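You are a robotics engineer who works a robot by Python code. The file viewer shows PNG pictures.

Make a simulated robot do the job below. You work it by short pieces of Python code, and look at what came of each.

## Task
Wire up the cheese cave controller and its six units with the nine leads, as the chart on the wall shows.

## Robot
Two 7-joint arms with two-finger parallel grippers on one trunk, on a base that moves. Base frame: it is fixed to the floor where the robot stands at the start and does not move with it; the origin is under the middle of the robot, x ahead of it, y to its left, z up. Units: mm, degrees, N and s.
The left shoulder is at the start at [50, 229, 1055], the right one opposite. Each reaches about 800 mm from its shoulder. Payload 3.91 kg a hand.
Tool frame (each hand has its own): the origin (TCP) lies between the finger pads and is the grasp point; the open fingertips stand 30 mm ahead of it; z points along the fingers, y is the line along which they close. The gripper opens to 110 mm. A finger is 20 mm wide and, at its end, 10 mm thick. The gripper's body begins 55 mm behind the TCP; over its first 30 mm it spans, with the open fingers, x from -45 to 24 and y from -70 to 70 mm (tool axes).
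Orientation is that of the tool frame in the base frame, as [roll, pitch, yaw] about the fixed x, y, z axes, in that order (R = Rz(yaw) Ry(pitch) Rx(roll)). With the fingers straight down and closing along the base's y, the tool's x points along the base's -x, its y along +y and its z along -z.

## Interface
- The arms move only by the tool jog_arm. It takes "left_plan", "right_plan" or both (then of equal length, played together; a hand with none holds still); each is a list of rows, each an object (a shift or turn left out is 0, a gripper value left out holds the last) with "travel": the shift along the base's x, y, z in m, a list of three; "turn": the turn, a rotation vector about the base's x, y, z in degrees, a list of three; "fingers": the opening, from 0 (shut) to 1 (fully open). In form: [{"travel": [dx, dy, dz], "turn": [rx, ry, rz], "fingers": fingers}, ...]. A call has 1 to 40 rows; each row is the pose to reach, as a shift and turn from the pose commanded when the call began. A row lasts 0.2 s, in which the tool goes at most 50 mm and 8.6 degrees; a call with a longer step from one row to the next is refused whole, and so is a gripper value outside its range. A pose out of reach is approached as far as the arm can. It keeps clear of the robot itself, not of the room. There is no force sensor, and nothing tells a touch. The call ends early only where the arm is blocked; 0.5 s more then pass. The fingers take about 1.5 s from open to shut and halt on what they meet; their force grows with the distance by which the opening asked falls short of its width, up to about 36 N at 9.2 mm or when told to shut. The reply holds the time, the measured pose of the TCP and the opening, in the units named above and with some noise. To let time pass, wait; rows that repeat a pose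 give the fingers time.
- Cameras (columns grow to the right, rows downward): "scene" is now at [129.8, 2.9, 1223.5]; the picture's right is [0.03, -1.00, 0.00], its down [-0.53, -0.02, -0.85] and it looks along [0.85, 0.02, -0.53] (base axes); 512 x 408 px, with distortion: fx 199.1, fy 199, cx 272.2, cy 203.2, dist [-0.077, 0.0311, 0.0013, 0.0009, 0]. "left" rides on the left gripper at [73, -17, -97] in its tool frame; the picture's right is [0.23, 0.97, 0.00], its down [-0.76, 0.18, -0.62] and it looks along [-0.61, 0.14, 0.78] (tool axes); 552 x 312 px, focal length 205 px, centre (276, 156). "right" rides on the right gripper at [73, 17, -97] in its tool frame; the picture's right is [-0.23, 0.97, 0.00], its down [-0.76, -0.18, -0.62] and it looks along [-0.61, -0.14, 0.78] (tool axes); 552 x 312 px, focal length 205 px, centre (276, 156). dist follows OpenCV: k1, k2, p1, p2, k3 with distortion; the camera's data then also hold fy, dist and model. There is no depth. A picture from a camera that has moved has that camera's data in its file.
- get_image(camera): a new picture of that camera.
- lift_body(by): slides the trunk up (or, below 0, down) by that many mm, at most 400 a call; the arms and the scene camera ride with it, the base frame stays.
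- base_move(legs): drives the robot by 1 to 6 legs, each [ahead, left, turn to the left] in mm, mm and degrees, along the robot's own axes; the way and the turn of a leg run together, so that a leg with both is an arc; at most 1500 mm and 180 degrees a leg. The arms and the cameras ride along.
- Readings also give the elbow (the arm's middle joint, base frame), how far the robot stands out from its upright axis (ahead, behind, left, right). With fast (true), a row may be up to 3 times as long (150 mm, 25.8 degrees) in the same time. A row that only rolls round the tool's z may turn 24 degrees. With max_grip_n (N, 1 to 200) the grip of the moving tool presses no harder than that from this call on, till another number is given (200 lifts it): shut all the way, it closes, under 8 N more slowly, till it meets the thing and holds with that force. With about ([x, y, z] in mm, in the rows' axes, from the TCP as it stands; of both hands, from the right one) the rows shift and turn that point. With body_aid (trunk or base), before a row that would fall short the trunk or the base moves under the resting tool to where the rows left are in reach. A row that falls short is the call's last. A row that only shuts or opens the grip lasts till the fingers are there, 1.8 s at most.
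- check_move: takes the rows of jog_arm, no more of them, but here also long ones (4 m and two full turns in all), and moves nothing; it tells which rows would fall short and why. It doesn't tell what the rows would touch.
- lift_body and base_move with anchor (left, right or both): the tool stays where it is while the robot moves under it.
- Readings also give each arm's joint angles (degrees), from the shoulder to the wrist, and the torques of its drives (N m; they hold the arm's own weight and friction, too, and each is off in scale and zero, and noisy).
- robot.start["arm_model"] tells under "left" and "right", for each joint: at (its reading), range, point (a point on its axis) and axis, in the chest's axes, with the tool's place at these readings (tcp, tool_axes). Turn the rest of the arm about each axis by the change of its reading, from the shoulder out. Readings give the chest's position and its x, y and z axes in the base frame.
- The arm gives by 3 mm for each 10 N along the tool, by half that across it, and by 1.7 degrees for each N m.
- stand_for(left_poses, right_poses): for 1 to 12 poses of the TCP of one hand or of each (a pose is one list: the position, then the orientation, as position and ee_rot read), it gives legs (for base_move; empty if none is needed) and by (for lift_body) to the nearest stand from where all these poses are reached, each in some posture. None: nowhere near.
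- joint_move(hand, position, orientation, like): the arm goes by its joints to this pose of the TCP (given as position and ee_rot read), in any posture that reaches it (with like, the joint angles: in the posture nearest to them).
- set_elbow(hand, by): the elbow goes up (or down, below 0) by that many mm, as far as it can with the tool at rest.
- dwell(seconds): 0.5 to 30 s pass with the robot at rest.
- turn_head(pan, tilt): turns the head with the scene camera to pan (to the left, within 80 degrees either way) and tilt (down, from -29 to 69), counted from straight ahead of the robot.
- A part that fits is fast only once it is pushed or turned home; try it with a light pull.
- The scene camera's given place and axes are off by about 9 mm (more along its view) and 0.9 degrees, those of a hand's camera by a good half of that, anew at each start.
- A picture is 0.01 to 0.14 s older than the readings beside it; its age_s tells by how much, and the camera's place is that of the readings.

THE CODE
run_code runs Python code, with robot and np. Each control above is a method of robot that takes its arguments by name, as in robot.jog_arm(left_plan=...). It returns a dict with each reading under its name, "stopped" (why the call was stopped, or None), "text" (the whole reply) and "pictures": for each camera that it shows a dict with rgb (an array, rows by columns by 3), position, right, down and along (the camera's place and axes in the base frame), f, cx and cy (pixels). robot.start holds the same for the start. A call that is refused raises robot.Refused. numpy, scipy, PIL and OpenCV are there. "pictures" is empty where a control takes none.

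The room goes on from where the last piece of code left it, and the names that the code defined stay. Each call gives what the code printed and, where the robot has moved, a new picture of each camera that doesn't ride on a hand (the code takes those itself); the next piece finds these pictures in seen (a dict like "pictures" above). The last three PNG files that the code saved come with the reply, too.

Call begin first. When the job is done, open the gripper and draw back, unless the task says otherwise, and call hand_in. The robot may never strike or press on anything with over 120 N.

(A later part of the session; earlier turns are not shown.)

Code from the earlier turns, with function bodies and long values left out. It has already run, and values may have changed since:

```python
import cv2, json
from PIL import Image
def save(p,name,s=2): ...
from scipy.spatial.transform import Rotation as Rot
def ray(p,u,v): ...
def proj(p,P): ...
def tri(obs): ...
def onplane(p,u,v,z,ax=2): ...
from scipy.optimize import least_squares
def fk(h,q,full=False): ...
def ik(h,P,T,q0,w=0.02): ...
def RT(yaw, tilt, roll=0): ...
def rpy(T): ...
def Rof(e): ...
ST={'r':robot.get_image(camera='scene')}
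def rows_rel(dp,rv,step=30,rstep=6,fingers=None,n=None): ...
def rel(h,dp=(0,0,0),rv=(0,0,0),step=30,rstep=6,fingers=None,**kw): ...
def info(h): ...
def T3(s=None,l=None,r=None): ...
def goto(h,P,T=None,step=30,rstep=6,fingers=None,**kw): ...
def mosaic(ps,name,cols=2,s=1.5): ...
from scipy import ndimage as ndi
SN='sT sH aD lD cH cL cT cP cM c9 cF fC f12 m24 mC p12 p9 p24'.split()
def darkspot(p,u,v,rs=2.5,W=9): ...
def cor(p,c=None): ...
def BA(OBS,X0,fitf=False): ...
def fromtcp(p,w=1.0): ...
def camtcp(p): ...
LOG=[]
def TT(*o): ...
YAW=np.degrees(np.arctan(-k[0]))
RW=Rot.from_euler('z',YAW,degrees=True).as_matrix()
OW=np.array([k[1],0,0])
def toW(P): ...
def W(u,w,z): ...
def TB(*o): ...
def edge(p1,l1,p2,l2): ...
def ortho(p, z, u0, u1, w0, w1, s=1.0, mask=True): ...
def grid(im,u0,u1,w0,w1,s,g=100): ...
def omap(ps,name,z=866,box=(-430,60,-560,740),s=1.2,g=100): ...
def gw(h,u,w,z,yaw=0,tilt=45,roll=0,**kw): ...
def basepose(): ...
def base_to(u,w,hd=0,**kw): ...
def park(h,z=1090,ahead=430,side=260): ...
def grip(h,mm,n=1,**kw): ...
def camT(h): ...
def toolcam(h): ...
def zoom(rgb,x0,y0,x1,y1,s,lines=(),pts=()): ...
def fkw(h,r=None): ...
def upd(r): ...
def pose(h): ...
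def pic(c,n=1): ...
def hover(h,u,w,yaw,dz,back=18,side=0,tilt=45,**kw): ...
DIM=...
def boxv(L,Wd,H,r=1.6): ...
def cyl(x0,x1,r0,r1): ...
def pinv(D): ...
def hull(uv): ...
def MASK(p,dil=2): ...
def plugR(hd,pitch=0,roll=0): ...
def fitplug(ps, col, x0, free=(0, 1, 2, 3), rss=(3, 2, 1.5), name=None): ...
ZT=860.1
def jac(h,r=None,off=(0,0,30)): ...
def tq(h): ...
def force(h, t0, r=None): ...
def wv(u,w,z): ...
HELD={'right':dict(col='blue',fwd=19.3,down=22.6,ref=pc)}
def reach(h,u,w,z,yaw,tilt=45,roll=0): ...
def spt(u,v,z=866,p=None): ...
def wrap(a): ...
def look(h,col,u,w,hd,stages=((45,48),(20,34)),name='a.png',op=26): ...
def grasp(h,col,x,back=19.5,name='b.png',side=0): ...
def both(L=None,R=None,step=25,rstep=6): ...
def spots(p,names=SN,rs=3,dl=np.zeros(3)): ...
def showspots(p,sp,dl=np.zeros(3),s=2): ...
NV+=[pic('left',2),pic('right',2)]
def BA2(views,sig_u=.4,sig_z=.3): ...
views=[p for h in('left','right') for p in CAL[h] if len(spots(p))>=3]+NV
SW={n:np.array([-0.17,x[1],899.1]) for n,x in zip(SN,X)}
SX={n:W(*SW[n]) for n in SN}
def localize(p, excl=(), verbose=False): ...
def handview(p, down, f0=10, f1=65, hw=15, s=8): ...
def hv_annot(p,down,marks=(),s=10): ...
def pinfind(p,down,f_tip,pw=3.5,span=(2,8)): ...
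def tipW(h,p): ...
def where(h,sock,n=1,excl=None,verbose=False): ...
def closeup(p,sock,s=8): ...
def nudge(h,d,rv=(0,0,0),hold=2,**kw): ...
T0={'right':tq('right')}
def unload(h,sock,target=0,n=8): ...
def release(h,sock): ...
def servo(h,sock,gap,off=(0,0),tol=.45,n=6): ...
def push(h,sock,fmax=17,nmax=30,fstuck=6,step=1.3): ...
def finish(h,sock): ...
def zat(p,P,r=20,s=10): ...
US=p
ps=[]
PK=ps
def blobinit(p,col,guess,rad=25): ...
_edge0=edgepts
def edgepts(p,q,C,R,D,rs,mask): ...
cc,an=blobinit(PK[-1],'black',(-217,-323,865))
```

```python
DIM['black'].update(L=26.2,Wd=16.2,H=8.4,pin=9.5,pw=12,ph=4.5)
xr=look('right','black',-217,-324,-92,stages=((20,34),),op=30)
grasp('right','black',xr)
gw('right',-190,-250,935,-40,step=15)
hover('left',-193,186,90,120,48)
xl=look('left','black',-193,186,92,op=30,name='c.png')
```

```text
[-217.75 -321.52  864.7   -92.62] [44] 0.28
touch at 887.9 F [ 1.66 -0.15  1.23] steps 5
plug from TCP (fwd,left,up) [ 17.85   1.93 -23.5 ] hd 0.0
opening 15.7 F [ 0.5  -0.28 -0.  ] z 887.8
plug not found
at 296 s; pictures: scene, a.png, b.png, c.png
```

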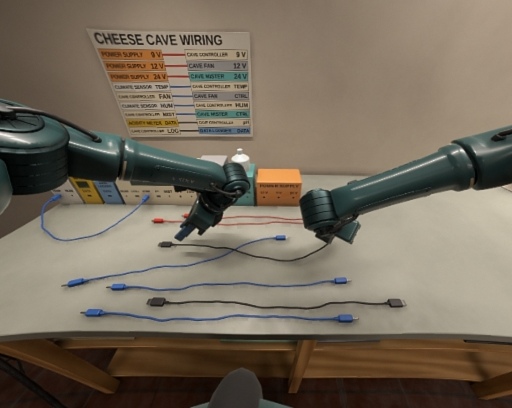

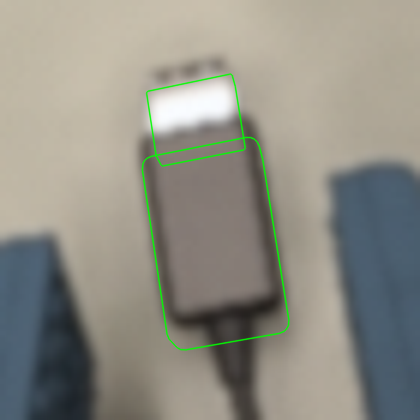

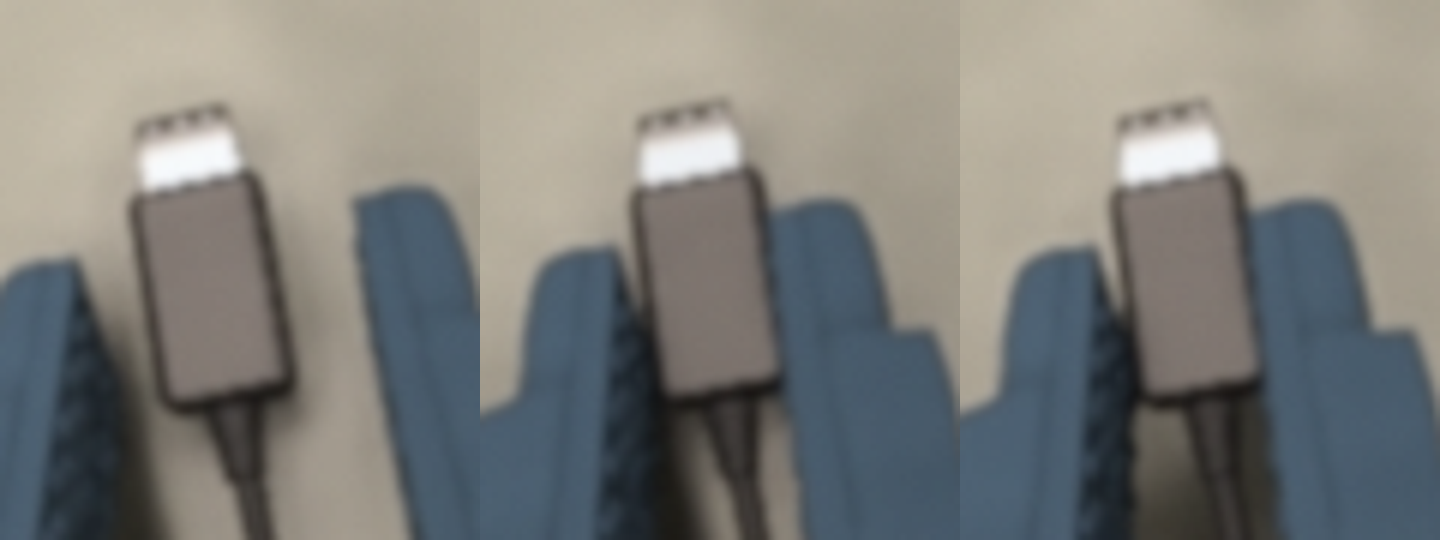

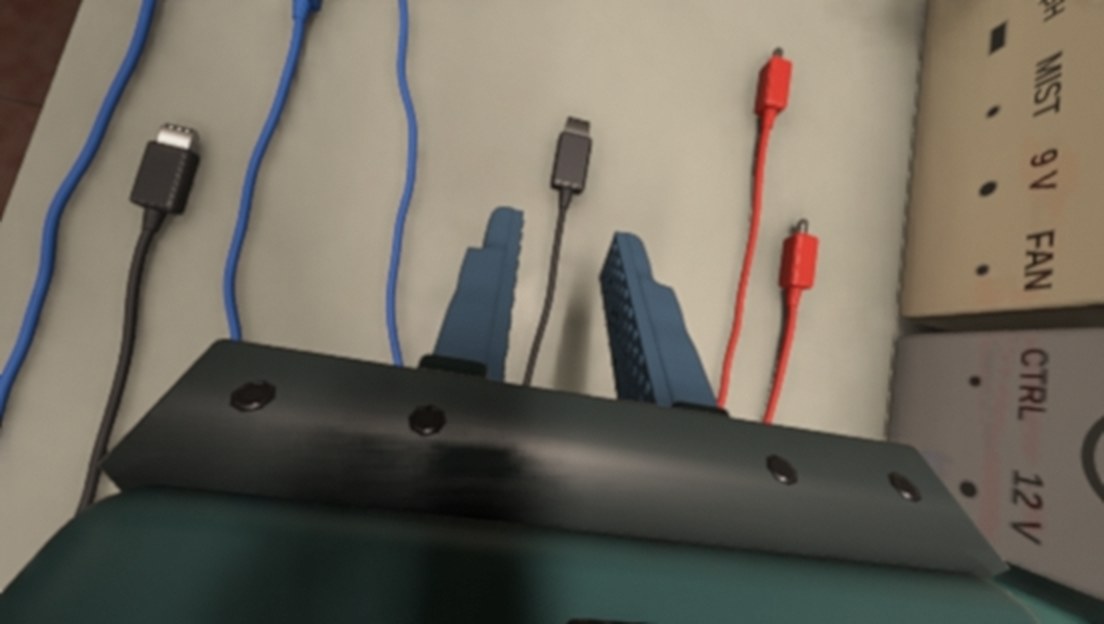

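```python
def fitbest(p,col,u,w,z,hd,offs=(-3,0,3)):
    best=None;a=np.radians(hd)
    for o in offs:
        x,n,e=fitplug([p],col,[u+o*np.cos(a),w+o*np.sin(a),z,hd],free=(0,1,3),rss=(3,2,1.2))
        sc=n[0]-40*e
        if best is None or sc>best[0]: best=(sc,x,n,e)
    return best[1:]
def look(h,col,u,w,hd,stages=((45,52),(20,34)),name='a.png',op=26,rad=40):
    if abs(ST['r'][h+'_opening']-op)>2: grip(h,op)
    z=ZT+DIM[col]['H']/2+.4;ps=[]
    for dz,back in stages:
        hover(h,u,w,hd,dz,back);p=pic(h,2)
        b=blobinit(p,col,(u,w,z),rad)
        if b is None: save(p,name);print('plug not found');return None
        (u,w),an=b;hd=hd+wrap(2*(an-hd))/2
        x,n,e=fitbest(p,col,u,w,z,hd);u,w,hd=x[0],x[1],x[3];ps.append(p);rad=15
        print(x[:4],n,round(e,2))
    x,n,e=fitplug(ps[-1:],col,[u,w,z,hd],free=(0,1,3),rss=(1.5,),name=name)
    return x[:4]
xl=look('left','black',-192,210,92,op=30)
```

```text
[-190.76  212.92  864.7    91.55] [50] 0.1
[-190.57  212.8   864.7    91.73] [58] 0.11
at 297 s; pictures: scene, a.png
```

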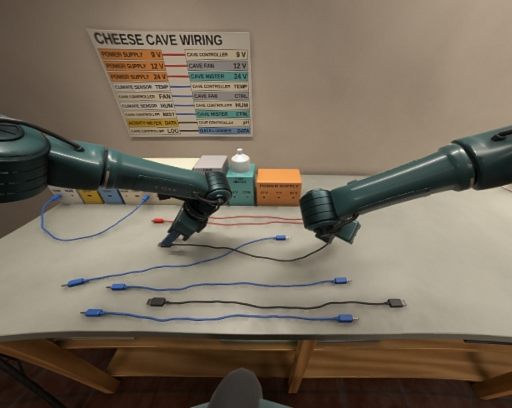

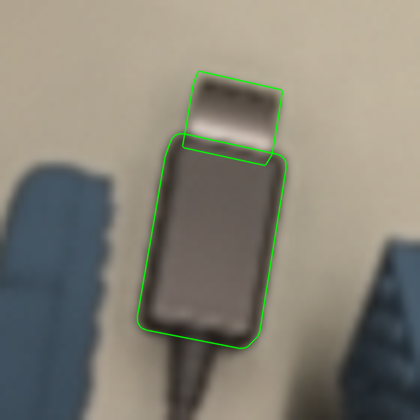

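```python
grasp('left','black',xl)
both((-190,130,1000,45),(-190,-230,1000,-15))
both((-230,70,1110),(-230,-210,1110))
base_to(-700,435)
both((-130,566,1000),(-130,300,1000))
both((-95,566,945),(-95,312,945))
ims=[]
for h in('left','right'):
    p=pic(h,3);H=HELD[h];print(H['fwd'],H['down']);r=pinfind(p,H['down'],H['fwd']+24,pw=12,span=(2,6));print(r);ims.append(hv_annot(p,H['down'],[r[:2]]))
mosaic(ims,'a.png',2,1.5)
```

```text
touch at 889.9 F [-0.32 -0.48  0.98] steps 2
plug from TCP (fwd,left,up) [ 17.17  -0.81 -24.45] hd -0.2
opening 15.5 F [ 0.16  0.31 -0.52] z 890.9
base [-702.65  440.73 1142.5     0.34]
right off by [-0.62 -4.   -1.78] ["left joints allow a turn about the tool's z of: [280.0, -130.0]", "right joints allow a turn about the tool's z of: [130.0, -270.0]"]
17.167144750177627 24.671987280912504
(np.float64(40.3125), np.float64(0.6875), np.float64(12.25))
17.84996488445169 23.49836053071715
(np.float64(44.8125), np.float64(-0.4375), np.float64(13.25))
at 314 s; pictures: scene, b.png, a.png
```

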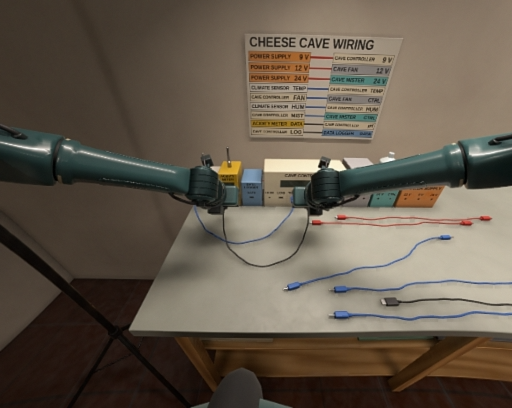

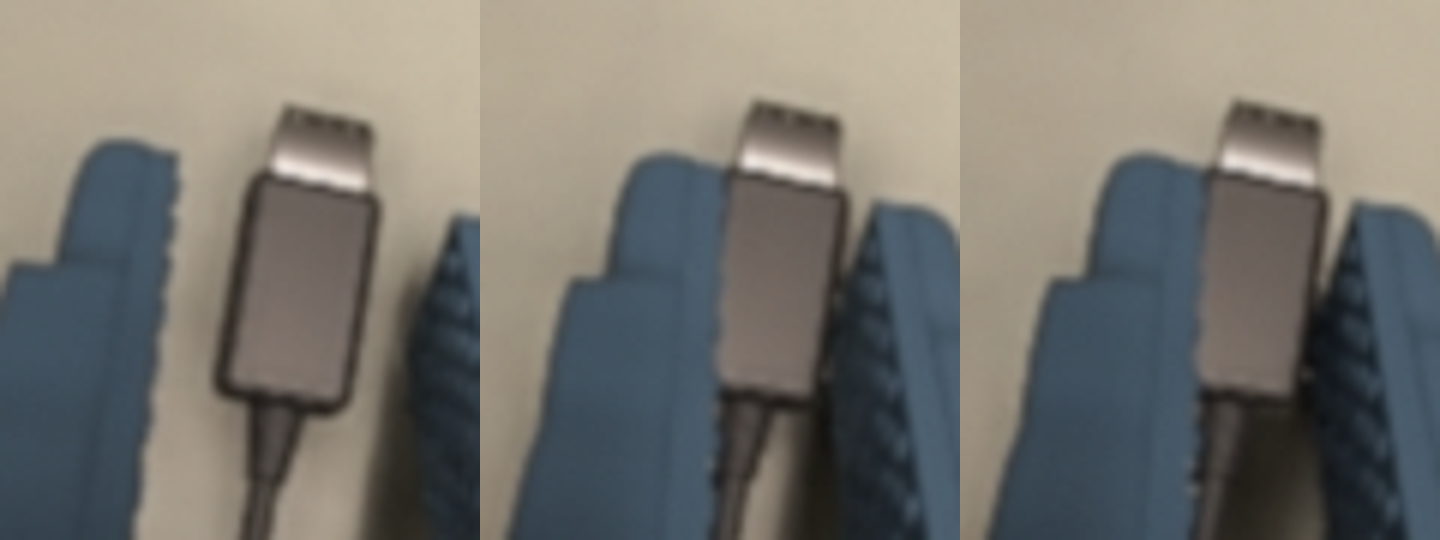

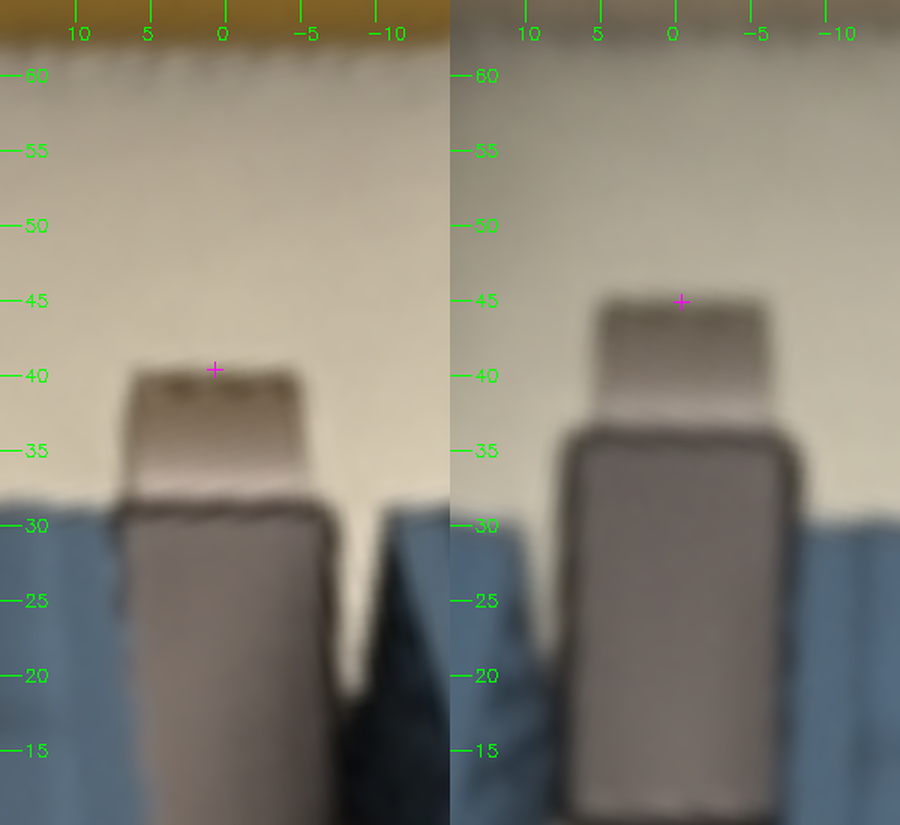

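```python
HELD['right']['tip']=np.array([44.3,-0.45,-24.2]);HELD['left']['tip']=np.array([39.9,0.65,-25.7])
def settle_t0(h):
    t=[]
    for k in range(2): upd(robot.dwell(seconds=.5));t.append(tq(h))
    T0[h]=np.mean(t,0)
def approach(h,sock,off=(0,0)):
    servo(h,sock,12,off,tol=.8,n=3);p=servo(h,sock,3,off);settle_t0(h);return p
def show(ps,sock,h,name='a.png',extra=[]):
    Image.fromarray(np.hstack([closeup(p,sock)[:550] for p in ps]+[hv_annot(ps[-1],-HELD[h]['tip'][2])[:550]]+extra)).save(name)
p2=approach('right','cP');e,p=push('right','cP',step=1.1);show([p2,p],'cP','right')
```

```text
servo cP err [ 0.22  0.08 -0.25] moves 3
servo cP err [-0.4   0.15 -0.45] moves 6
blocked at the mouth
[[-1.6  0.7  0.1  0.3 -0.2 -0. ]
 [-0.9  0.7  0.3 -1.2 -0.3  1.2]
 [-0.9  0.7  0.4 -1.  -0.2  1.2]
 [ 0.1  0.2  0.4 -3.   0.4  0.6]
 [ 0.8 -0.1  0.3 -3.9 -0.1  0.3]
 [ 1.5 -0.2  0.3 -6.3 -0.   0.2]]
at 326 s; pictures: scene, a.png
```

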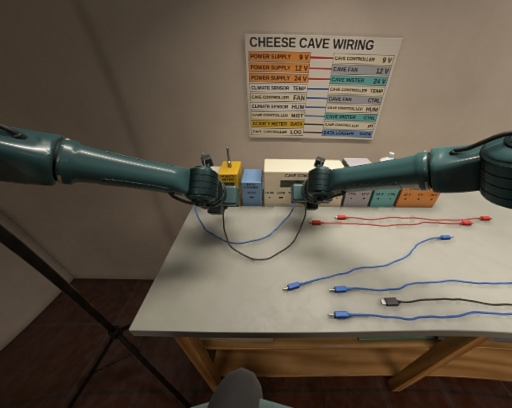

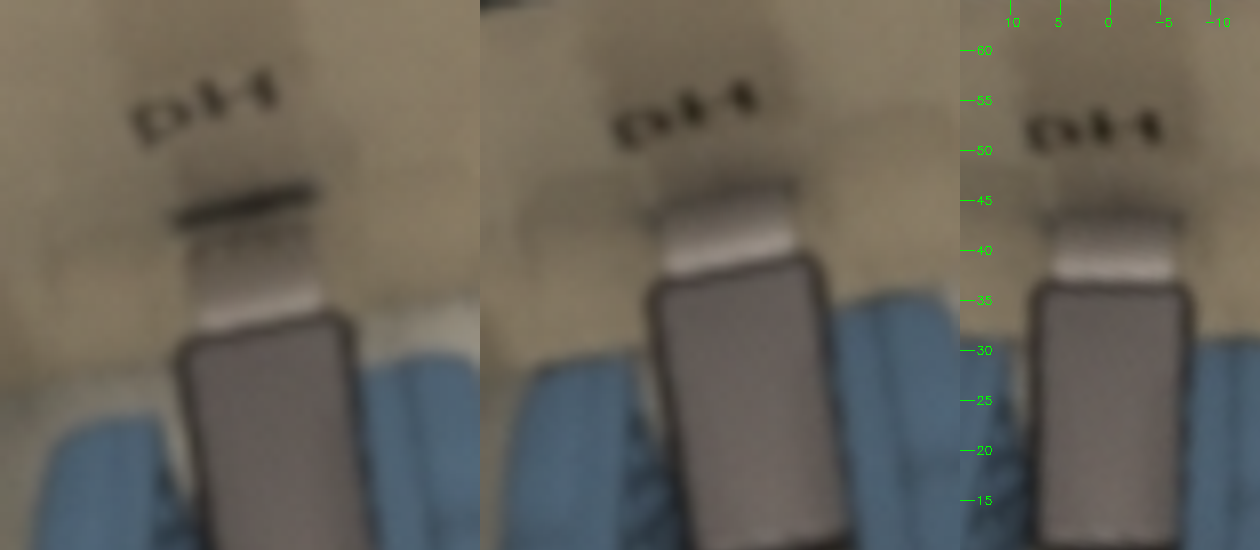

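```python
e,p=push('right','cP',step=1.1,fstuck=10);show([p],'cP','right')
```

```text
[[  2.1  -0.1   0.5  -7.6  -0.1   0.8]
 [  2.5  -0.2   0.3  -8.1  -0.2   1.9]
 [  3.1  -0.    0.4 -10.   -1.3   0.8]
 [  3.1  -0.1   0.3 -10.1  -1.5   0.7]
 [  3.6  -0.    0.4 -11.9  -0.9   1.3]
 [  5.9   0.1   0.4 -11.5  -0.8   2.1]
 [  7.2  -0.    0.4 -10.8  -0.6   1.6]
 [  7.5  -0.    0.3 -10.3  -0.5   1.2]
 [  7.9   0.1   0.5 -13.4  -0.9   2. ]
 [  7.8   0.1   0.5 -15.2  -1.2   1.9]
 [  7.9   0.1   0.3 -17.7  -0.5   1.1]]
at 334 s; pictures: scene, a.png
```

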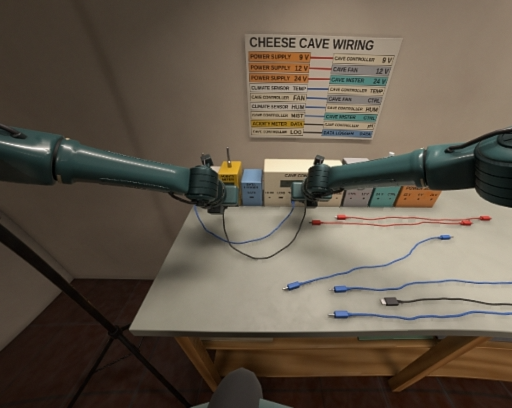

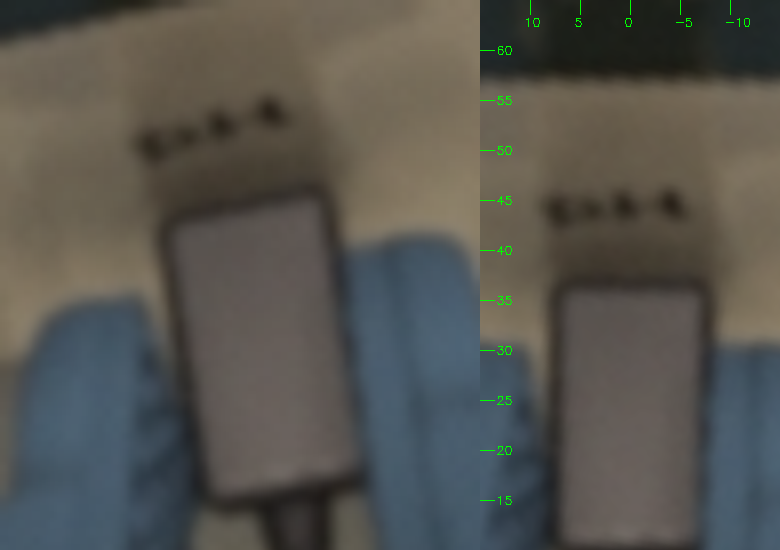

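```python
e,p=push('right','cP',step=1.1,fmax=23)
pr=finish('right','cP')
gw('right',-100,300,1010)
p2=approach('left','aD');e,p=push('left','aD',step=1.1,fstuck=9,fmax=19);show([p2,p],'aD','left',extra=[closeup(pr,'cP')[:550]])
```

```text
[[  7.9   0.1   0.5 -19.2  -1.5   0.4]
 [  8.    0.    0.2 -21.8  -1.    0.9]
 [  8.    0.1   0.4 -23.8  -1.1   1.1]]
target 0 F [-0.33 -0.1  -0.4 ] e [ 7.99 -0.13  0.45]
target 2.5 F [ 0.15  1.43 -1.22] e [ 8.01 -0.22  0.39]
target 0 F [ 0.66  0.93 -0.62] e [ 7.85 -0.14  0.53]
servo aD err [-1.11 -0.41  0.03] moves 1
servo aD err [-0.04  0.31 -0.07] moves 1
[[ -2.2   0.1   0.2   0.6  -0.2  -0.4]
 [ -1.2   0.    0.2   0.6  -0.1  -0.2]
 [ -0.6  -0.    0.3  -0.8   0.1   0.4]
 [ -0.4  -0.1   0.2  -1.8  -0.1   0.2]
 [  0.4   0.1   0.5  -3.6  -1.1   0.1]
 [  0.9   0.1   0.4  -5.    0.1   0.3]
 [  1.9   0.1   0.5  -7.4   0.9   1.1]
 [  2.4   0.    0.4 -10.8   1.2   2.3]
 [  2.8   0.    0.5 -10.4   0.5   1.6]
 [  3.1  -0.    0.4 -14.3   2.3   3.2]
 [  3.8   0.1   0.3 -16.    1.4   2. ]
 [  6.1   0.1   0.2 -12.4   2.3   0.8]
 [  7.    0.    0.4 -13.1   2.5   1.1]
 [  7.6   0.1   0.5 -14.5   2.9   1.6]
 [  7.5  -0.1   0.8 -17.7   1.9   2.3]
 [  7.7  -0.    0.5 -20.4   2.5   2.8]]
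at 362 s; pictures: scene, a.png
```

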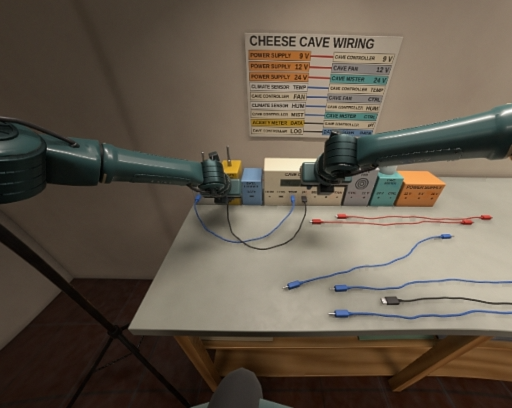

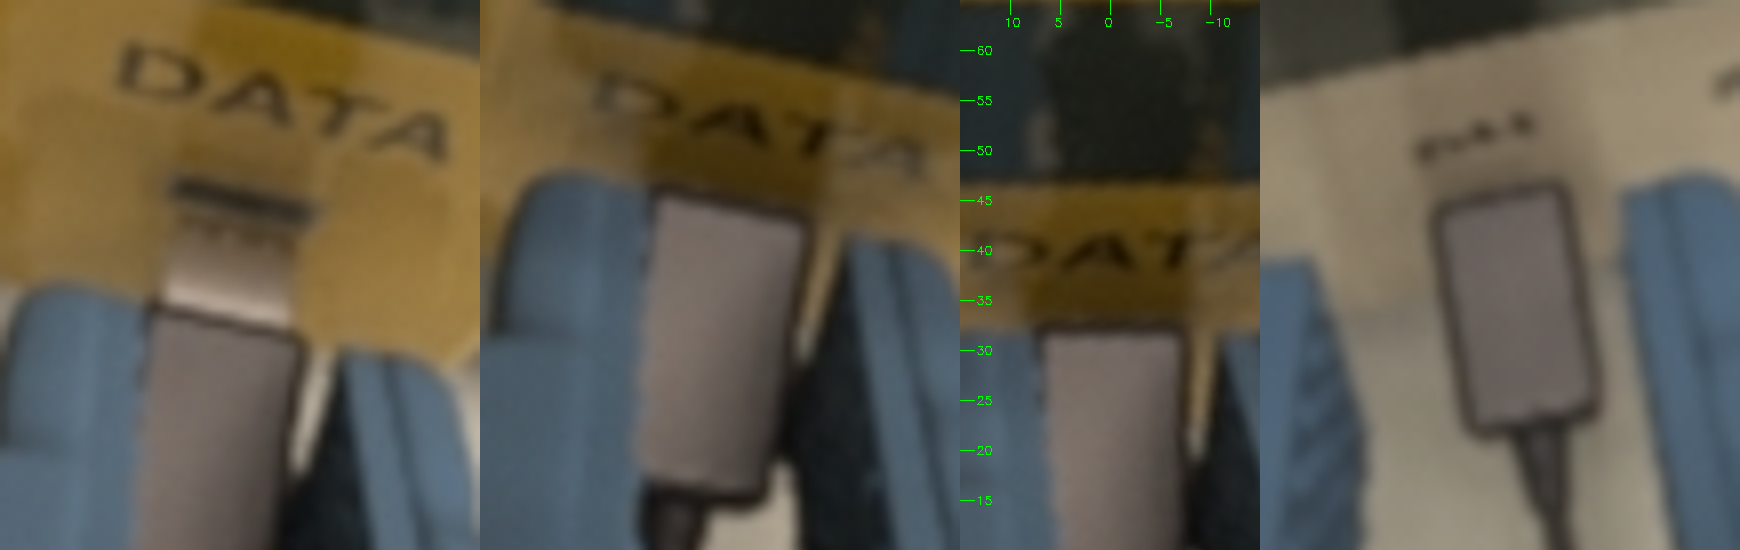

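```python
e,p=push('left','aD',step=1.1,fmax=22)
pr=finish('left','aD')
both((-250,660,1080),(-250,200,1080))
base_to(-715,130)
S=pic('scene',2);omap([S],'a.png',box=(-430,60,-560,740),s=1.25)
```

```text
[[  7.7  -0.1   0.8 -23.7   1.4   2.5]]
target 0 F [-1.56  0.16 -0.16] e [7.53 0.08 0.79]
target 2.5 F [2.83 0.11 0.77] e [7.48 0.07 0.74]
target 0 F [ 0.57  0.05 -0.29] e [7.42 0.11 0.51]
base [-716.75  130.09 1141.6    -0.34]
at 381 s; pictures: scene, a.png
```

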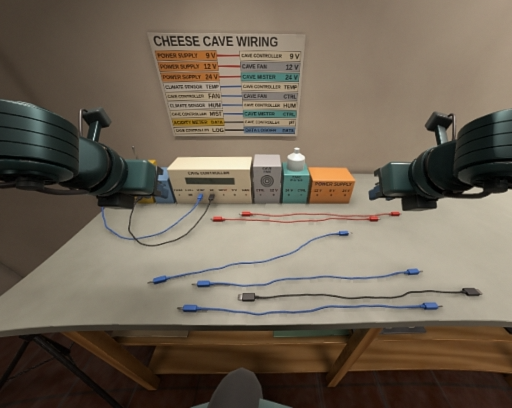

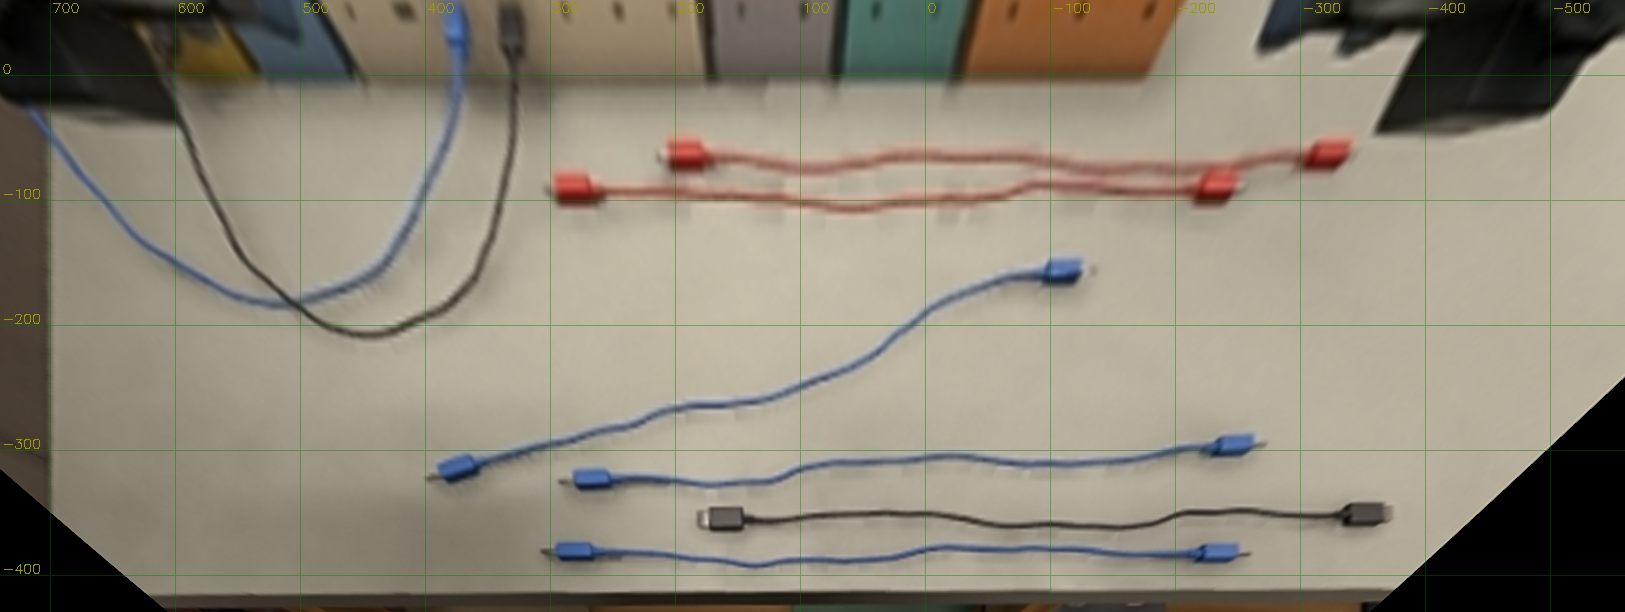

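```python
def reachb(h,b,u,w,z,yaw,tilt=45,zc=None):
    C=Rot.from_euler('z',YAW+(b[2] if len(b)>2 else 0),degrees=True).as_matrix();cp=W(b[0],b[1],zc or ST['r']['chest position'][2])
    q,e=ik(h,C.T@(W(u,w,z)-cp),C.T@RT(YAW+yaw,tilt),np.array([95,30,-110,80,-105,70,70+ (yaw if h=='left' else -yaw)*.7]))
    return q.round(0),round(e,1)
for b in [(-717,130),(-740,100),(-760,150),(-800,0)]:
    print(b,reachb('right',b,-157,-60,930,-90),reachb('left',b,-301,323,935,105))
for b in [(-760,-100),(-800,-100),(-840,-100)]:
    print('K2',b,reachb('right',b,-352,-298,935,-90),reachb('left',b,-353,105,935,90))
```

```text
(-717, 130) (array([  97.,    7., -121.,   62.,  -97.,  102.,  141.]), np.float64(0.0)) (array([ 117.,    7., -140.,   96.,  -66.,   91.,  171.]), np.float64(0.0))
(-740, 100) (array([  93.,   -0., -117.,   47., -101.,  104.,  134.]), np.float64(0.0)) (array([ 111.,   17., -133.,   93.,  -77.,   99.,  169.]), np.float64(0.0))
(-760, 150) (array([  92.,    4., -116.,   45., -105.,  102.,  129.]), np.float64(0.0)) (array([ 108.,    7., -131.,   82.,  -73.,  100.,  167.]), np.float64(0.0))
(-800, 0) (array([  83.,  -22.,  -90.,   10., -133.,   98.,  118.]), np.float64(40.1)) (array([ 104.,   29., -126.,   81.,  -94.,  103.,  151.]), np.float64(0.0))
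K2 (-760, -100) (array([ 113.,   15., -131.,  106.,  -83.,   96.,  170.]), np.float64(0.0)) (array([ 113.,   16., -131.,  106.,  -84.,   96.,  169.]), np.float64(0.0))
K2 (-800, -100) (array([ 110.,   14., -129.,   96.,  -86.,   98.,  163.]), np.float64(0.0)) (array([ 110.,   16., -129.,   97.,  -87.,   99.,  162.]), np.float64(0.0))
K2 (-840, -100) (array([ 106.,   13., -127.,   86.,  -89.,  100.,  155.]), np.float64(0.0)) (array([ 106.,   15., -127.,   87.,  -90.,  100.,  155.]), np.float64(0.0))
at 381 s; pictures: none, as the robot has not moved
```

```python
base_to(-735,110)
hover('right',-157,-108,-90,130,50)
xr=look('right','blue',-157,-108,-90)
grasp('right','blue',xr)
gw('right',-160,-80,935,-35,step=15)
base_to(-780,20,anchor='right')
hover('left',-314,373,105,130,50);info('left')
xl=look('left','blue',-314,373,105,name='c.png');info('left')
```

```text
base [-732.08  111.23 1141.2    -0.07]
[-156.11 -108.43  865.8   -87.62] [44] 0.14
[-156.48 -109.41  865.8   -87.56] [51] 0.09
touch at 887.4 F [0.23 0.25 1.31] steps 5
plug from TCP (fwd,left,up) [ 18.95   0.06 -22.48] hd 0.2
opening 11.2 F [0.51 0.13 0.79] z 888.4
base [-779.98   20.1  1144.1     0.03]
left [761.2, 304.6, 1018.0] [179.8, -44.9, 108.7] open 25.8 q [115.5, 29.6, -127.0, 88.1, -86.3, 108.9, 152.1]
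[-314.79  375.56  865.8   105.23] [46] 0.11
[-314.9   375.65  865.8   105.26] [53] 0.1
left [755.1, 321.6, 909.5] [-179.7, -45.0, 108.7] open 25.8 q [104.6, 29.2, -131.7, 86.4, -91.5, 98.7, 156.7]
at 403 s; pictures: scene, a.png, b.png, c.png
```

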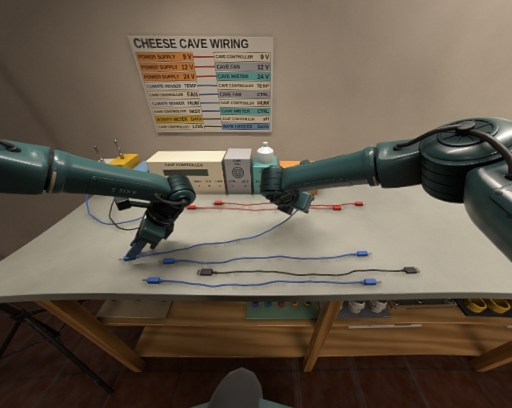

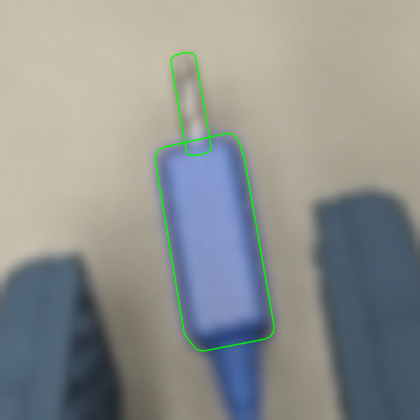

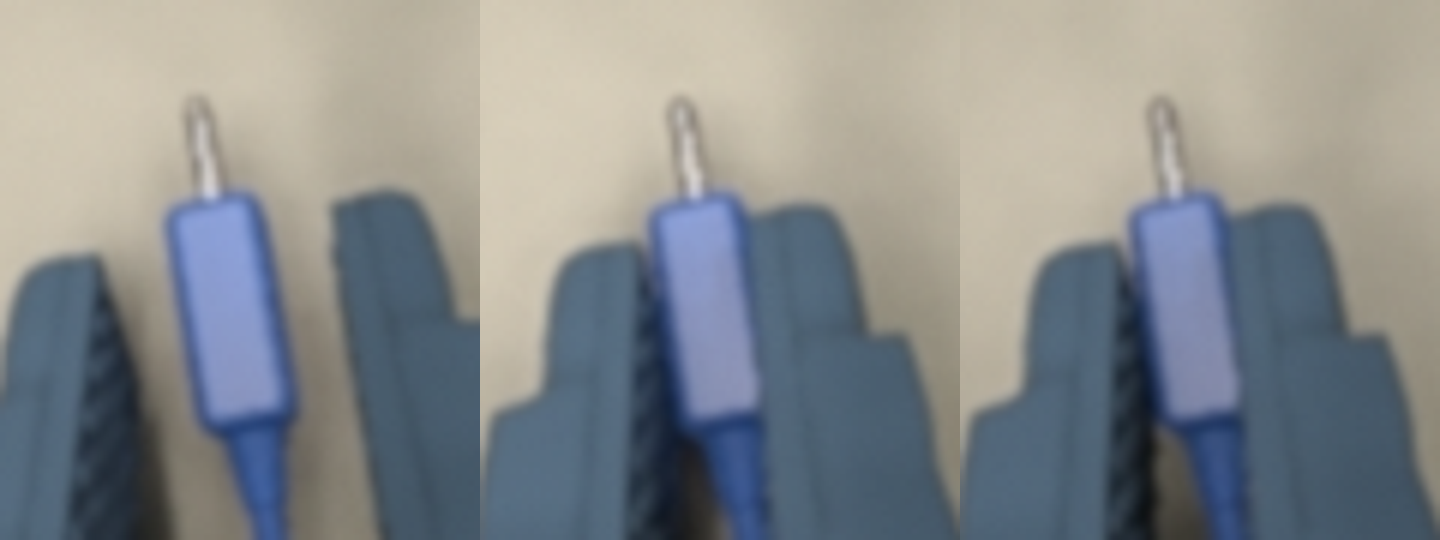

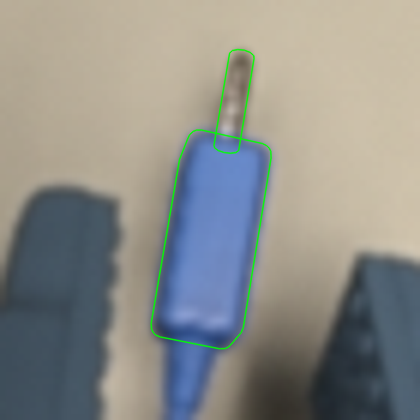

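```python
grasp('left','blue',xl)
both((-260,260,1000,45),(-190,-70,1000,-10))
both((-290,170,1120),(-290,-110,1120))
FS=3.0;LZ=917.5
def facepatch(p,q,w,z=LZ,hw=19,hz=9):
    ws=w+hw-(np.arange(int(2*hw*FS))+.5)/FS;zs=z+hz-(np.arange(int(2*hz*FS))+.5)/FS
    Z,Wg=np.meshgrid(zs,ws,indexing='ij');P=np.stack([np.full_like(Z,-.17),Wg,Z],-1).reshape(-1,3)@RW.T+OW
    if ((P-q['position'])@q['along']).min()<20: return None
    uv=proj(q,P).reshape(*Z.shape,2).astype(np.float32)
    if uv[...,0].min()<2 or uv[...,0].max()>550 or uv[...,1].min()<1.5 or uv[...,1].max()>310: return None
    if '_m' not in p: p['_m']=MASK(p,1)
    if p['_m'][uv[...,1].astype(int),uv[...,0].astype(int)].any(): return None
    g=p['rgb'].astype(np.float32)@np.array([.3,.55,.15],np.float32)
    im=cv2.remap(g,uv[...,0]-.5,uv[...,1]-.5,cv2.INTER_CUBIC)
    res=np.linalg.norm(uv[0,uv.shape[1]//2]-uv[-1,uv.shape[1]//2])/(2*hz);resw=np.linalg.norm(uv[uv.shape[0]//2,0]-uv[uv.shape[0]//2,-1])/(2*hw)
    J=np.array([uv[0,uv.shape[1]//2]-uv[-1,uv.shape[1]//2],uv[uv.shape[0]//2,0]-uv[uv.shape[0]//2,-1]])/[[2*hz],[2*hw]]
    return im,np.linalg.svd(J)[1][-1]
LV=[]
for p in views+LOG[:1]+[US]:
    ex=['sT','cT'] if p is US else []
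    p2,sp,sd=localize(p,ex)
    if len(sp)>=3: LV.append(p2)
LAB={};ims=[]
for n in SN:
    c_=[facepatch(p,cor(p),SW[n][1]) for p in LV];c_=sorted([x for x in c_ if x],key=lambda x:-x[1])[:3]
    LAB[n]=np.mean([x[0]/np.percentile(x[0],75) for x in c_],0).astype(np.float32);print(n,[round(float(x[1]),2) for x in c_],end='; ')
    ims.append(np.repeat((np.clip(LAB[n],0,1.2)*200).astype(np.uint8)[...,None],3,2))
mosaic(ims,'a.png',6,2.2)
```

```text
touch at 888.5 F [-0.1   0.25  2.22] steps 5
plug from TCP (fwd,left,up) [ 19.26   1.11 -22.66] hd 0.2
opening 11.0 F [ 0.45 -0.08  0.18] z 888.6
sT [1.04, 0.62, 0.6]; sH [0.93, 0.89, 0.62]; aD [0.81, 0.68, 0.64]; lD [0.64, 0.63, 0.6]; cH [0.79, 0.75, 0.7]; cL [0.89, 0.84, 0.8]; cT [0.99, 0.91, 0.84]; cP [0.95, 0.88, 0.67]; cM [0.92, 0.91, 0.67]; c9 [0.87, 0.86, 0.67]; cF [0.63, 0.55, 0.5]; fC [0.6, 0.58, 0.55]; f12 [0.71, 0.67, 0.61]; m24 [0.75, 0.71, 0.6]; mC [0.71, 0.62, 0.58]; p12 [0.71, 0.64, 0.63]; p9 [0.72, 0.61, 0.6]; p24 [0.75, 0.59, 0.57];
at 413 s; pictures: scene, b.png, a.png
```

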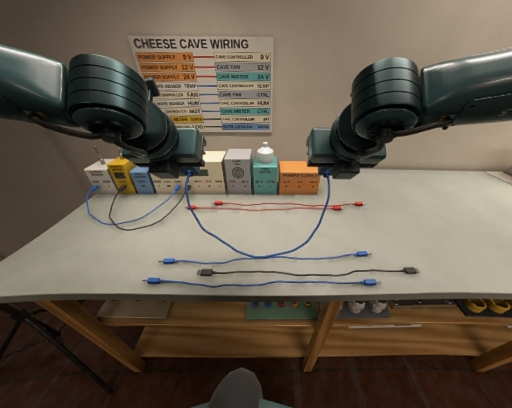

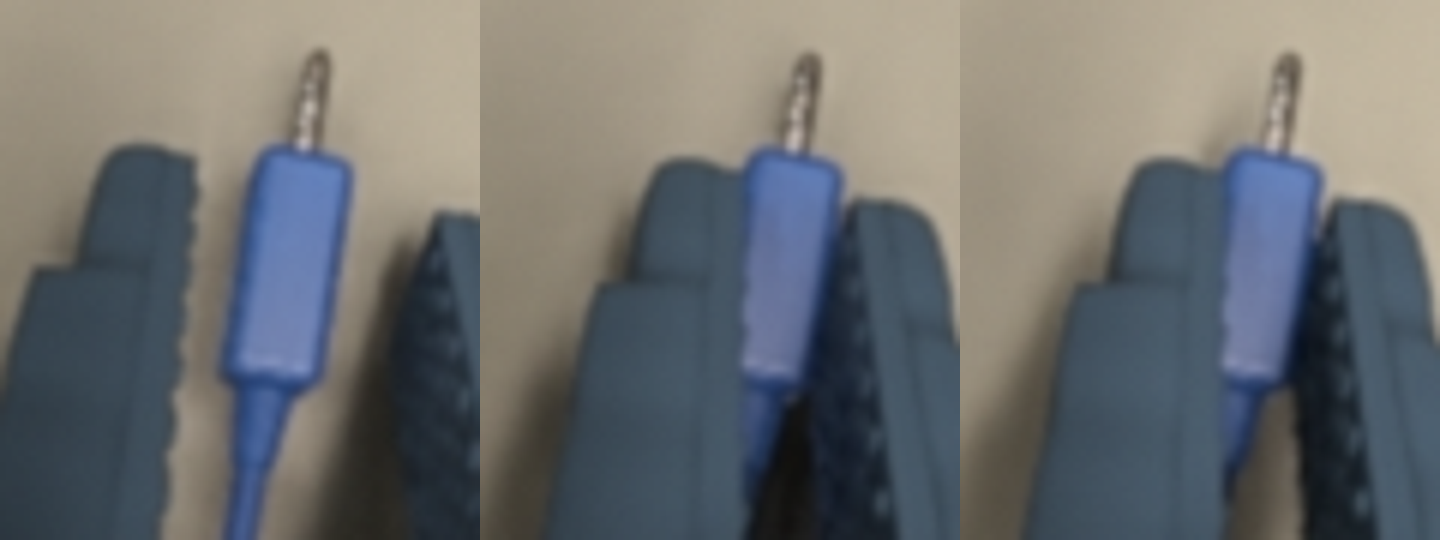

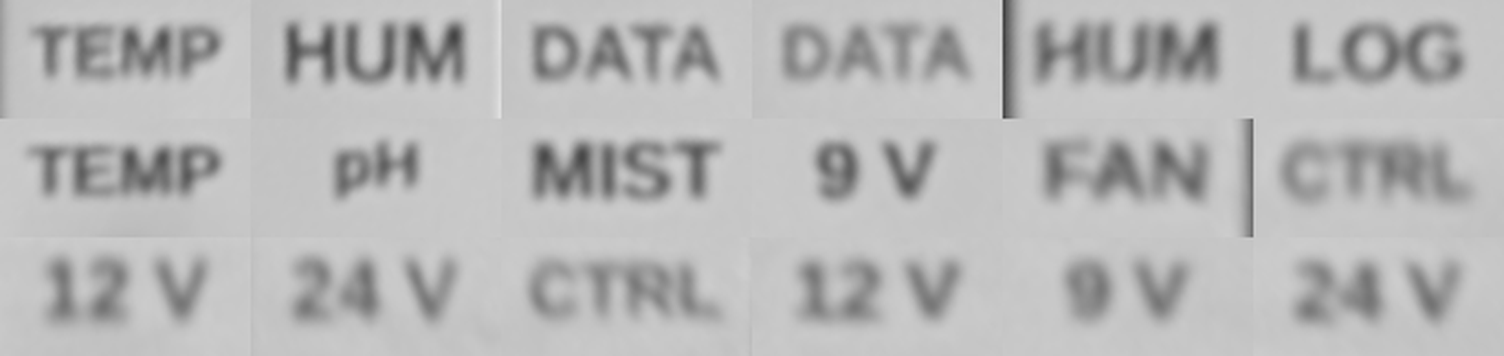

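```python
def labels(p,dl,names=SN):
    q=cor(p);q['position']=q['position']-dl;out={}
    for n in names:
        C=W(-.17,SW[n][1],LZ);d=C-q['position']
        if np.linalg.norm(d)>330: continue
        r=facepatch(p,q,SW[n][1],hw=19,hz=13)
        if r is None or r[1]<.2: continue
        im,res=r;t=LAB[n][1:-1,8:-8]
        sg=np.sqrt(max((.7/res)**2-1.0,0.01))*FS;t=ndi.gaussian_filter(t,(sg,.5),mode='nearest')
        m=cv2.matchTemplate(im,t,cv2.TM_CCOEFF_NORMED);i,j=np.unravel_index(m.argmax(),m.shape)
        if m[i,j]<.7 or i in(0,m.shape[0]-1) or j in(0,m.shape[1]-1): continue
        sub=lambda a,b,c:.5*(a-c)/(a-2*b+c)
        di=i+sub(*m[i-1:i+2,j])-(m.shape[0]-1)/2;dj=j+sub(*m[i,j-1:j+2])-(m.shape[1]-1)/2
        out[n]=proj(q,W(-.17,SW[n][1]-dj/FS,LZ-di/FS))
    return out
def localize(p,excl=(),verbose=False):
    dl=np.zeros(3);q=cor(p)
    for it,rs in enumerate((2.5,1.5)):
        sp=spots(p,[n for n in SN if n not in excl],rs,dl);lb=labels(p,dl)
        O=[(SX[n],uv,.1) for n,uv in sp.items()]+[(W(-.17,SW[n][1],LZ),uv,.15) for n,uv in lb.items()]
        if len(O)==0: print('no landmarks seen');return p,{},None
        XX=np.array([o[0] for o in O]);UV=np.array([o[1] for o in O]);sg=np.array([o[2] for o in O])[:,None]
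        f=lambda x: np.r_[np.ravel((proj(q,XX+x)-UV)/sg),x/1.0]
        s=least_squares(f,dl,loss='soft_l1',f_scale=1.5);s=least_squares(f,s.x,loss='cauchy',f_scale=1.5);dl=s.x
    sd=np.sqrt(np.diag(np.linalg.inv(s.jac.T@s.jac)))
    if verbose: print('loc',list(sp),list(lb),'shift',-dl@RW,'sd',sd,'res',(s.fun[:-3]*.1).std().round(2))
    p2=dict(p);p2['position']=p['position']-dl;p2['tcp']=p['tcp']-dl;p2['dl']=dl;p2['sd']=sd
    return p2,sp,sd
for pp in NV[2:]+[p2]:
    pp=dict(pp);localize(pp,[],True);localize(pp,SN,True)
base_to(-700,440)
both((-140,640,1010),(-140,420,1010))
both((-95,629.6,950),(-95,429.6,950))
def measure(h,ax=None):
    p=pic(h,3);H=HELD[h];D=DIM[H['col']];dn=H['down']+ZB[H['col']][h]
    r=pinfind(p,dn,H['fwd']+D['L']/2+D['pin']+.5,pw=D['pw'],span=(2,min(8,D['pin']-3)))
    H['tip']=np.array([r[0]-(.5 if H['col']=='black' else 0),r[1],-dn]);print(h,'fwd',round(H['fwd'],1),'tip',H['tip'],'width',r[2]);return hv_annot(p,dn,[r[:2]])
ZB={'blue':{'left':1.2,'right':.8},'black':{'left':1.4,'right':1.1},'red':{'left':1.2,'right':.8}}
mosaic([measure('left'),measure('right')],'a.png',2,1.2)
```

```text
loc ['sT', 'sH', 'aD', 'lD', 'cH', 'cL', 'cT'] ['sH', 'aD', 'lD', 'cH'] shift [ 0.41 -1.04 -0.43] sd [0.08 0.05 0.06] res 0.14
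loc [] ['sH', 'aD', 'lD', 'cH'] shift [ 0.23 -0.99 -0.15] sd [0.15 0.11 0.15] res 0.06
loc ['sT', 'sH', 'aD', 'lD', 'cH', 'cL', 'cT', 'cP', 'cM'] ['sH', 'aD', 'lD', 'cH', 'cL', 'cT'] shift [ 1.22 -0.77  0.23] sd [0.05 0.03 0.06] res 0.14
loc [] ['sH', 'aD', 'lD', 'cH', 'cL', 'cT'] shift [ 0.84 -0.87  0.68] sd [0.11 0.07 0.12] res 0.08
loc ['sT', 'sH', 'aD', 'lD', 'cH'] ['sT', 'sH', 'aD', 'lD'] shift [ 0.07  0.76 -0.15] sd [0.1  0.08 0.1 ] res 0.11
loc [] ['sT', 'sH', 'aD', 'lD'] shift [ 0.02  0.64 -0.13] sd [0.14 0.1  0.15] res 0.05
loc ['aD', 'lD', 'cH', 'cL', 'cT', 'cP', 'cM', 'c9'] ['lD', 'cH', 'cL', 'cT'] shift [ 0.22 -0.   -0.7 ] sd [0.05 0.03 0.05] res 0.08
loc [] ['lD', 'cH', 'cL', 'cT'] shift [-0.19 -0.16 -0.25] sd [0.15 0.11 0.18] res 0.04
loc ['sH', 'aD', 'lD', 'cH', 'cL', 'cP', 'cM', 'c9', 'cF', 'fC'] ['aD', 'lD', 'cH', 'cL', 'cT', 'cP', 'cM', 'c9'] shift [ 0.1  -0.02  0.08] sd [0.06 0.03 0.04] res 0.22
loc [] ['aD', 'lD', 'cH', 'cL', 'cT', 'cP', 'cM', 'c9'] shift [-0.14 -0.08  0.33] sd [0.1  0.06 0.08] res 0.11
base [-697.83  436.11 1144.2    -0.51]
left fwd 19.3 tip [ 47.06   0.19 -23.81] width 3.75
right fwd 18.9 tip [ 46.94  -0.06 -24.31] width 3.75
at 421 s; pictures: scene, a.png
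```

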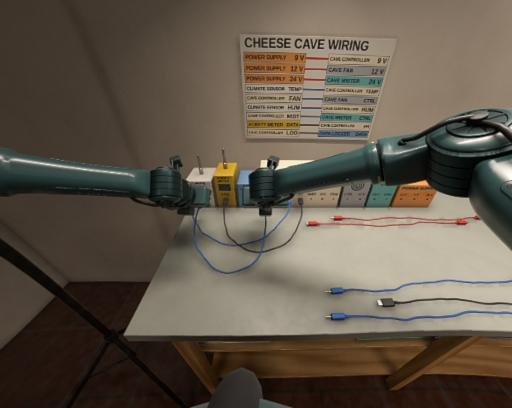

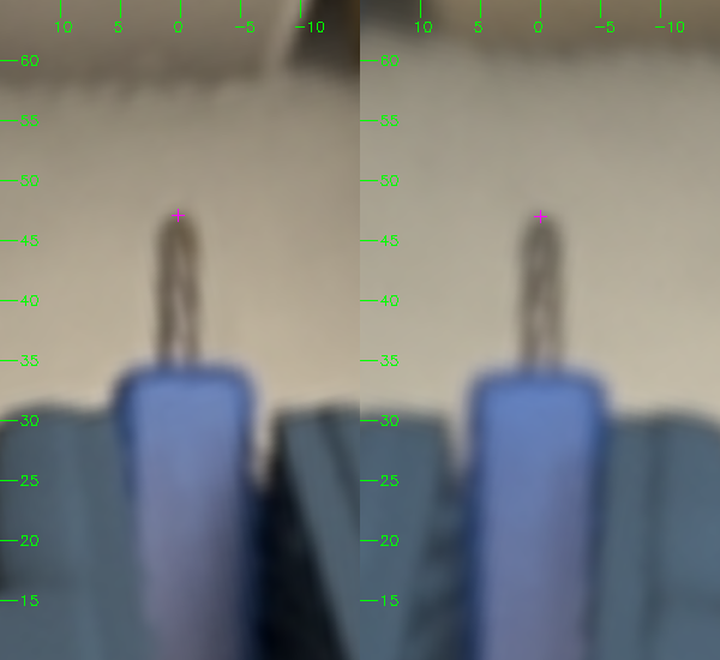

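```python
DEPTH={'blue':13.7,'black':7.8}
def insert(h,sock,fmax=19):
    col=HELD[h]['col'];p2=approach(h,sock);e,p=push(h,sock,step=1.2,fstuck=9 if col=='black' else 6.5,fmax=fmax)
    ok=col in DEPTH and e[0]>DEPTH[col]-1.0;ex=[]
    im=[closeup(x,sock)[:550] for x in (p2,p)]+[hv_annot(p,-HELD[h]['tip'][2])[:550]]
    if ok:
        pr=finish(h,sock)
        if pr is None: ok=False
        else: im.append(closeup(pr,sock)[:550])
    Image.fromarray(np.hstack(im)).save(h+'.png');print(sock,'seated' if ok else 'NOT finished');return ok
ok=insert('right','cH')
if ok:
    gw('right',-100,380,1010);insert('left','sH')
```

```text
servo cH err [0.44 0.1  0.05] moves 2
servo cH err [ 0.26  0.07 -0.16] moves 1
[[ -1.9   0.4  -0.2   0.4   0.    0. ]
 [ -0.    0.2  -0.2  -0.   -0.1   0.2]
 [  0.8   0.3  -0.1   0.1  -0.   -0.1]
 [  2.    0.2   0.4   0.   -0.1  -0.5]
 [  2.6   0.1   0.1  -0.9  -0.2  -1.2]
 [  3.7   0.1   0.4  -2.6  -0.3  -0.8]
 [  4.6   0.2  -0.   -4.   -0.6  -0.7]
 [  4.8   0.1   0.5  -4.5  -0.7  -0.7]
 [  7.2   0.2  -0.1  -3.7  -0.8  -0.2]
 [  7.6   0.2  -0.   -3.6  -0.8  -0.8]
 [  7.8   0.1   0.5  -5.1  -0.3   1.1]
 [  8.6   0.2   0.1  -7.   -0.4   1.4]
 [  9.3   0.2  -0.1  -8.9  -2.    1.4]
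 [  9.7   0.2  -0.1 -11.2  -1.8   0.4]
 [ 10.1   0.1   0.5 -12.1  -1.7   0. ]
 [ 13.1   0.1   0.1  -9.9  -1.1   0.3]
 [ 13.8   0.2   0.7  -9.5  -0.9   0.1]
 [ 13.8   0.2   0.6 -11.3  -1.5   0.3]
 [ 13.8   0.2   0.7 -13.3  -1.8   0.4]
 [ 13.9   0.2   0.7 -15.1  -2.2   0.3]
 [ 13.8   0.2   0.8 -17.5  -2.5  -0.9]
 [ 13.9   0.1   0.6 -19.9  -2.1   0.9]]
target 0 F [-0.79  1.06  0.25] e [13.88  0.06  0.7 ]
target 2.5 F [ 1.7   1.29 -1.25] e [14.09  0.2  -0.02]
target 0 F [ 2.19 -1.14  2.18] e [14.18  0.2  -0.1 ]
cH seated
servo sH err [ 0.57  0.09 -0.51] moves 2
servo sH err [-0.73 -0.01  0.39] moves 2
[[ -2.8   0.   -0.3   1.    0.2  -0.6]
 [ -0.5   0.4  -1.2  -1.    0.2   0.7]
 [  0.4   0.4  -1.3   0.2   0.2  -0. ]
 [  1.7  -0.5   0.    0.8   0.1  -0.2]
 [  2.9   0.   -1.    0.4   1.3   0.7]
 [  4.1  -0.   -1.1  -3.    0.9   2.2]
 [  4.7  -0.   -0.9  -4.7   1.2   1.9]
 [  6.5  -0.   -0.9  -6.8   1.9   3.2]
 [  7.1   0.   -0.9  -3.9   0.4   1.5]
 [  7.8   0.1  -1.1  -5.4   0.2   0.8]
 [  7.7  -0.   -0.9  -5.1   0.    0.9]
 [  8.5   0.1  -1.   -8.2   1.4   1.7]
 [  9.1   0.1  -1.1 -10.8   2.1   2.5]
 [  9.7   0.1  -1.2 -13.4   0.4   2. ]
 [ 10.3   0.1  -1.2 -16.    0.1   2.2]
 [ 10.5  -0.   -1.  -16.8   0.4   2.4]
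 [ 13.1   0.1  -1.3 -15.    1.4   1.6]
 [ 14.5   0.1  -1.3 -15.    0.4   1.2]
 [ 14.5   0.1  -1.3 -17.    0.4   0.9]
 [ 14.5   0.1  -1.2 -20.4   0.8   1.9]]
target 0 F [-0.54 -0.37 -0.48] e [14.35  0.06 -1.07]
target 2.5 F [ 2.26 -0.52 -0.11] e [14.4   0.08 -1.2 ]
target 0 F [0.14 1.58 1.01] e [14.4   0.07 -1.23]
sH seated
at 483 s; pictures: scene, right.png, left.png
```

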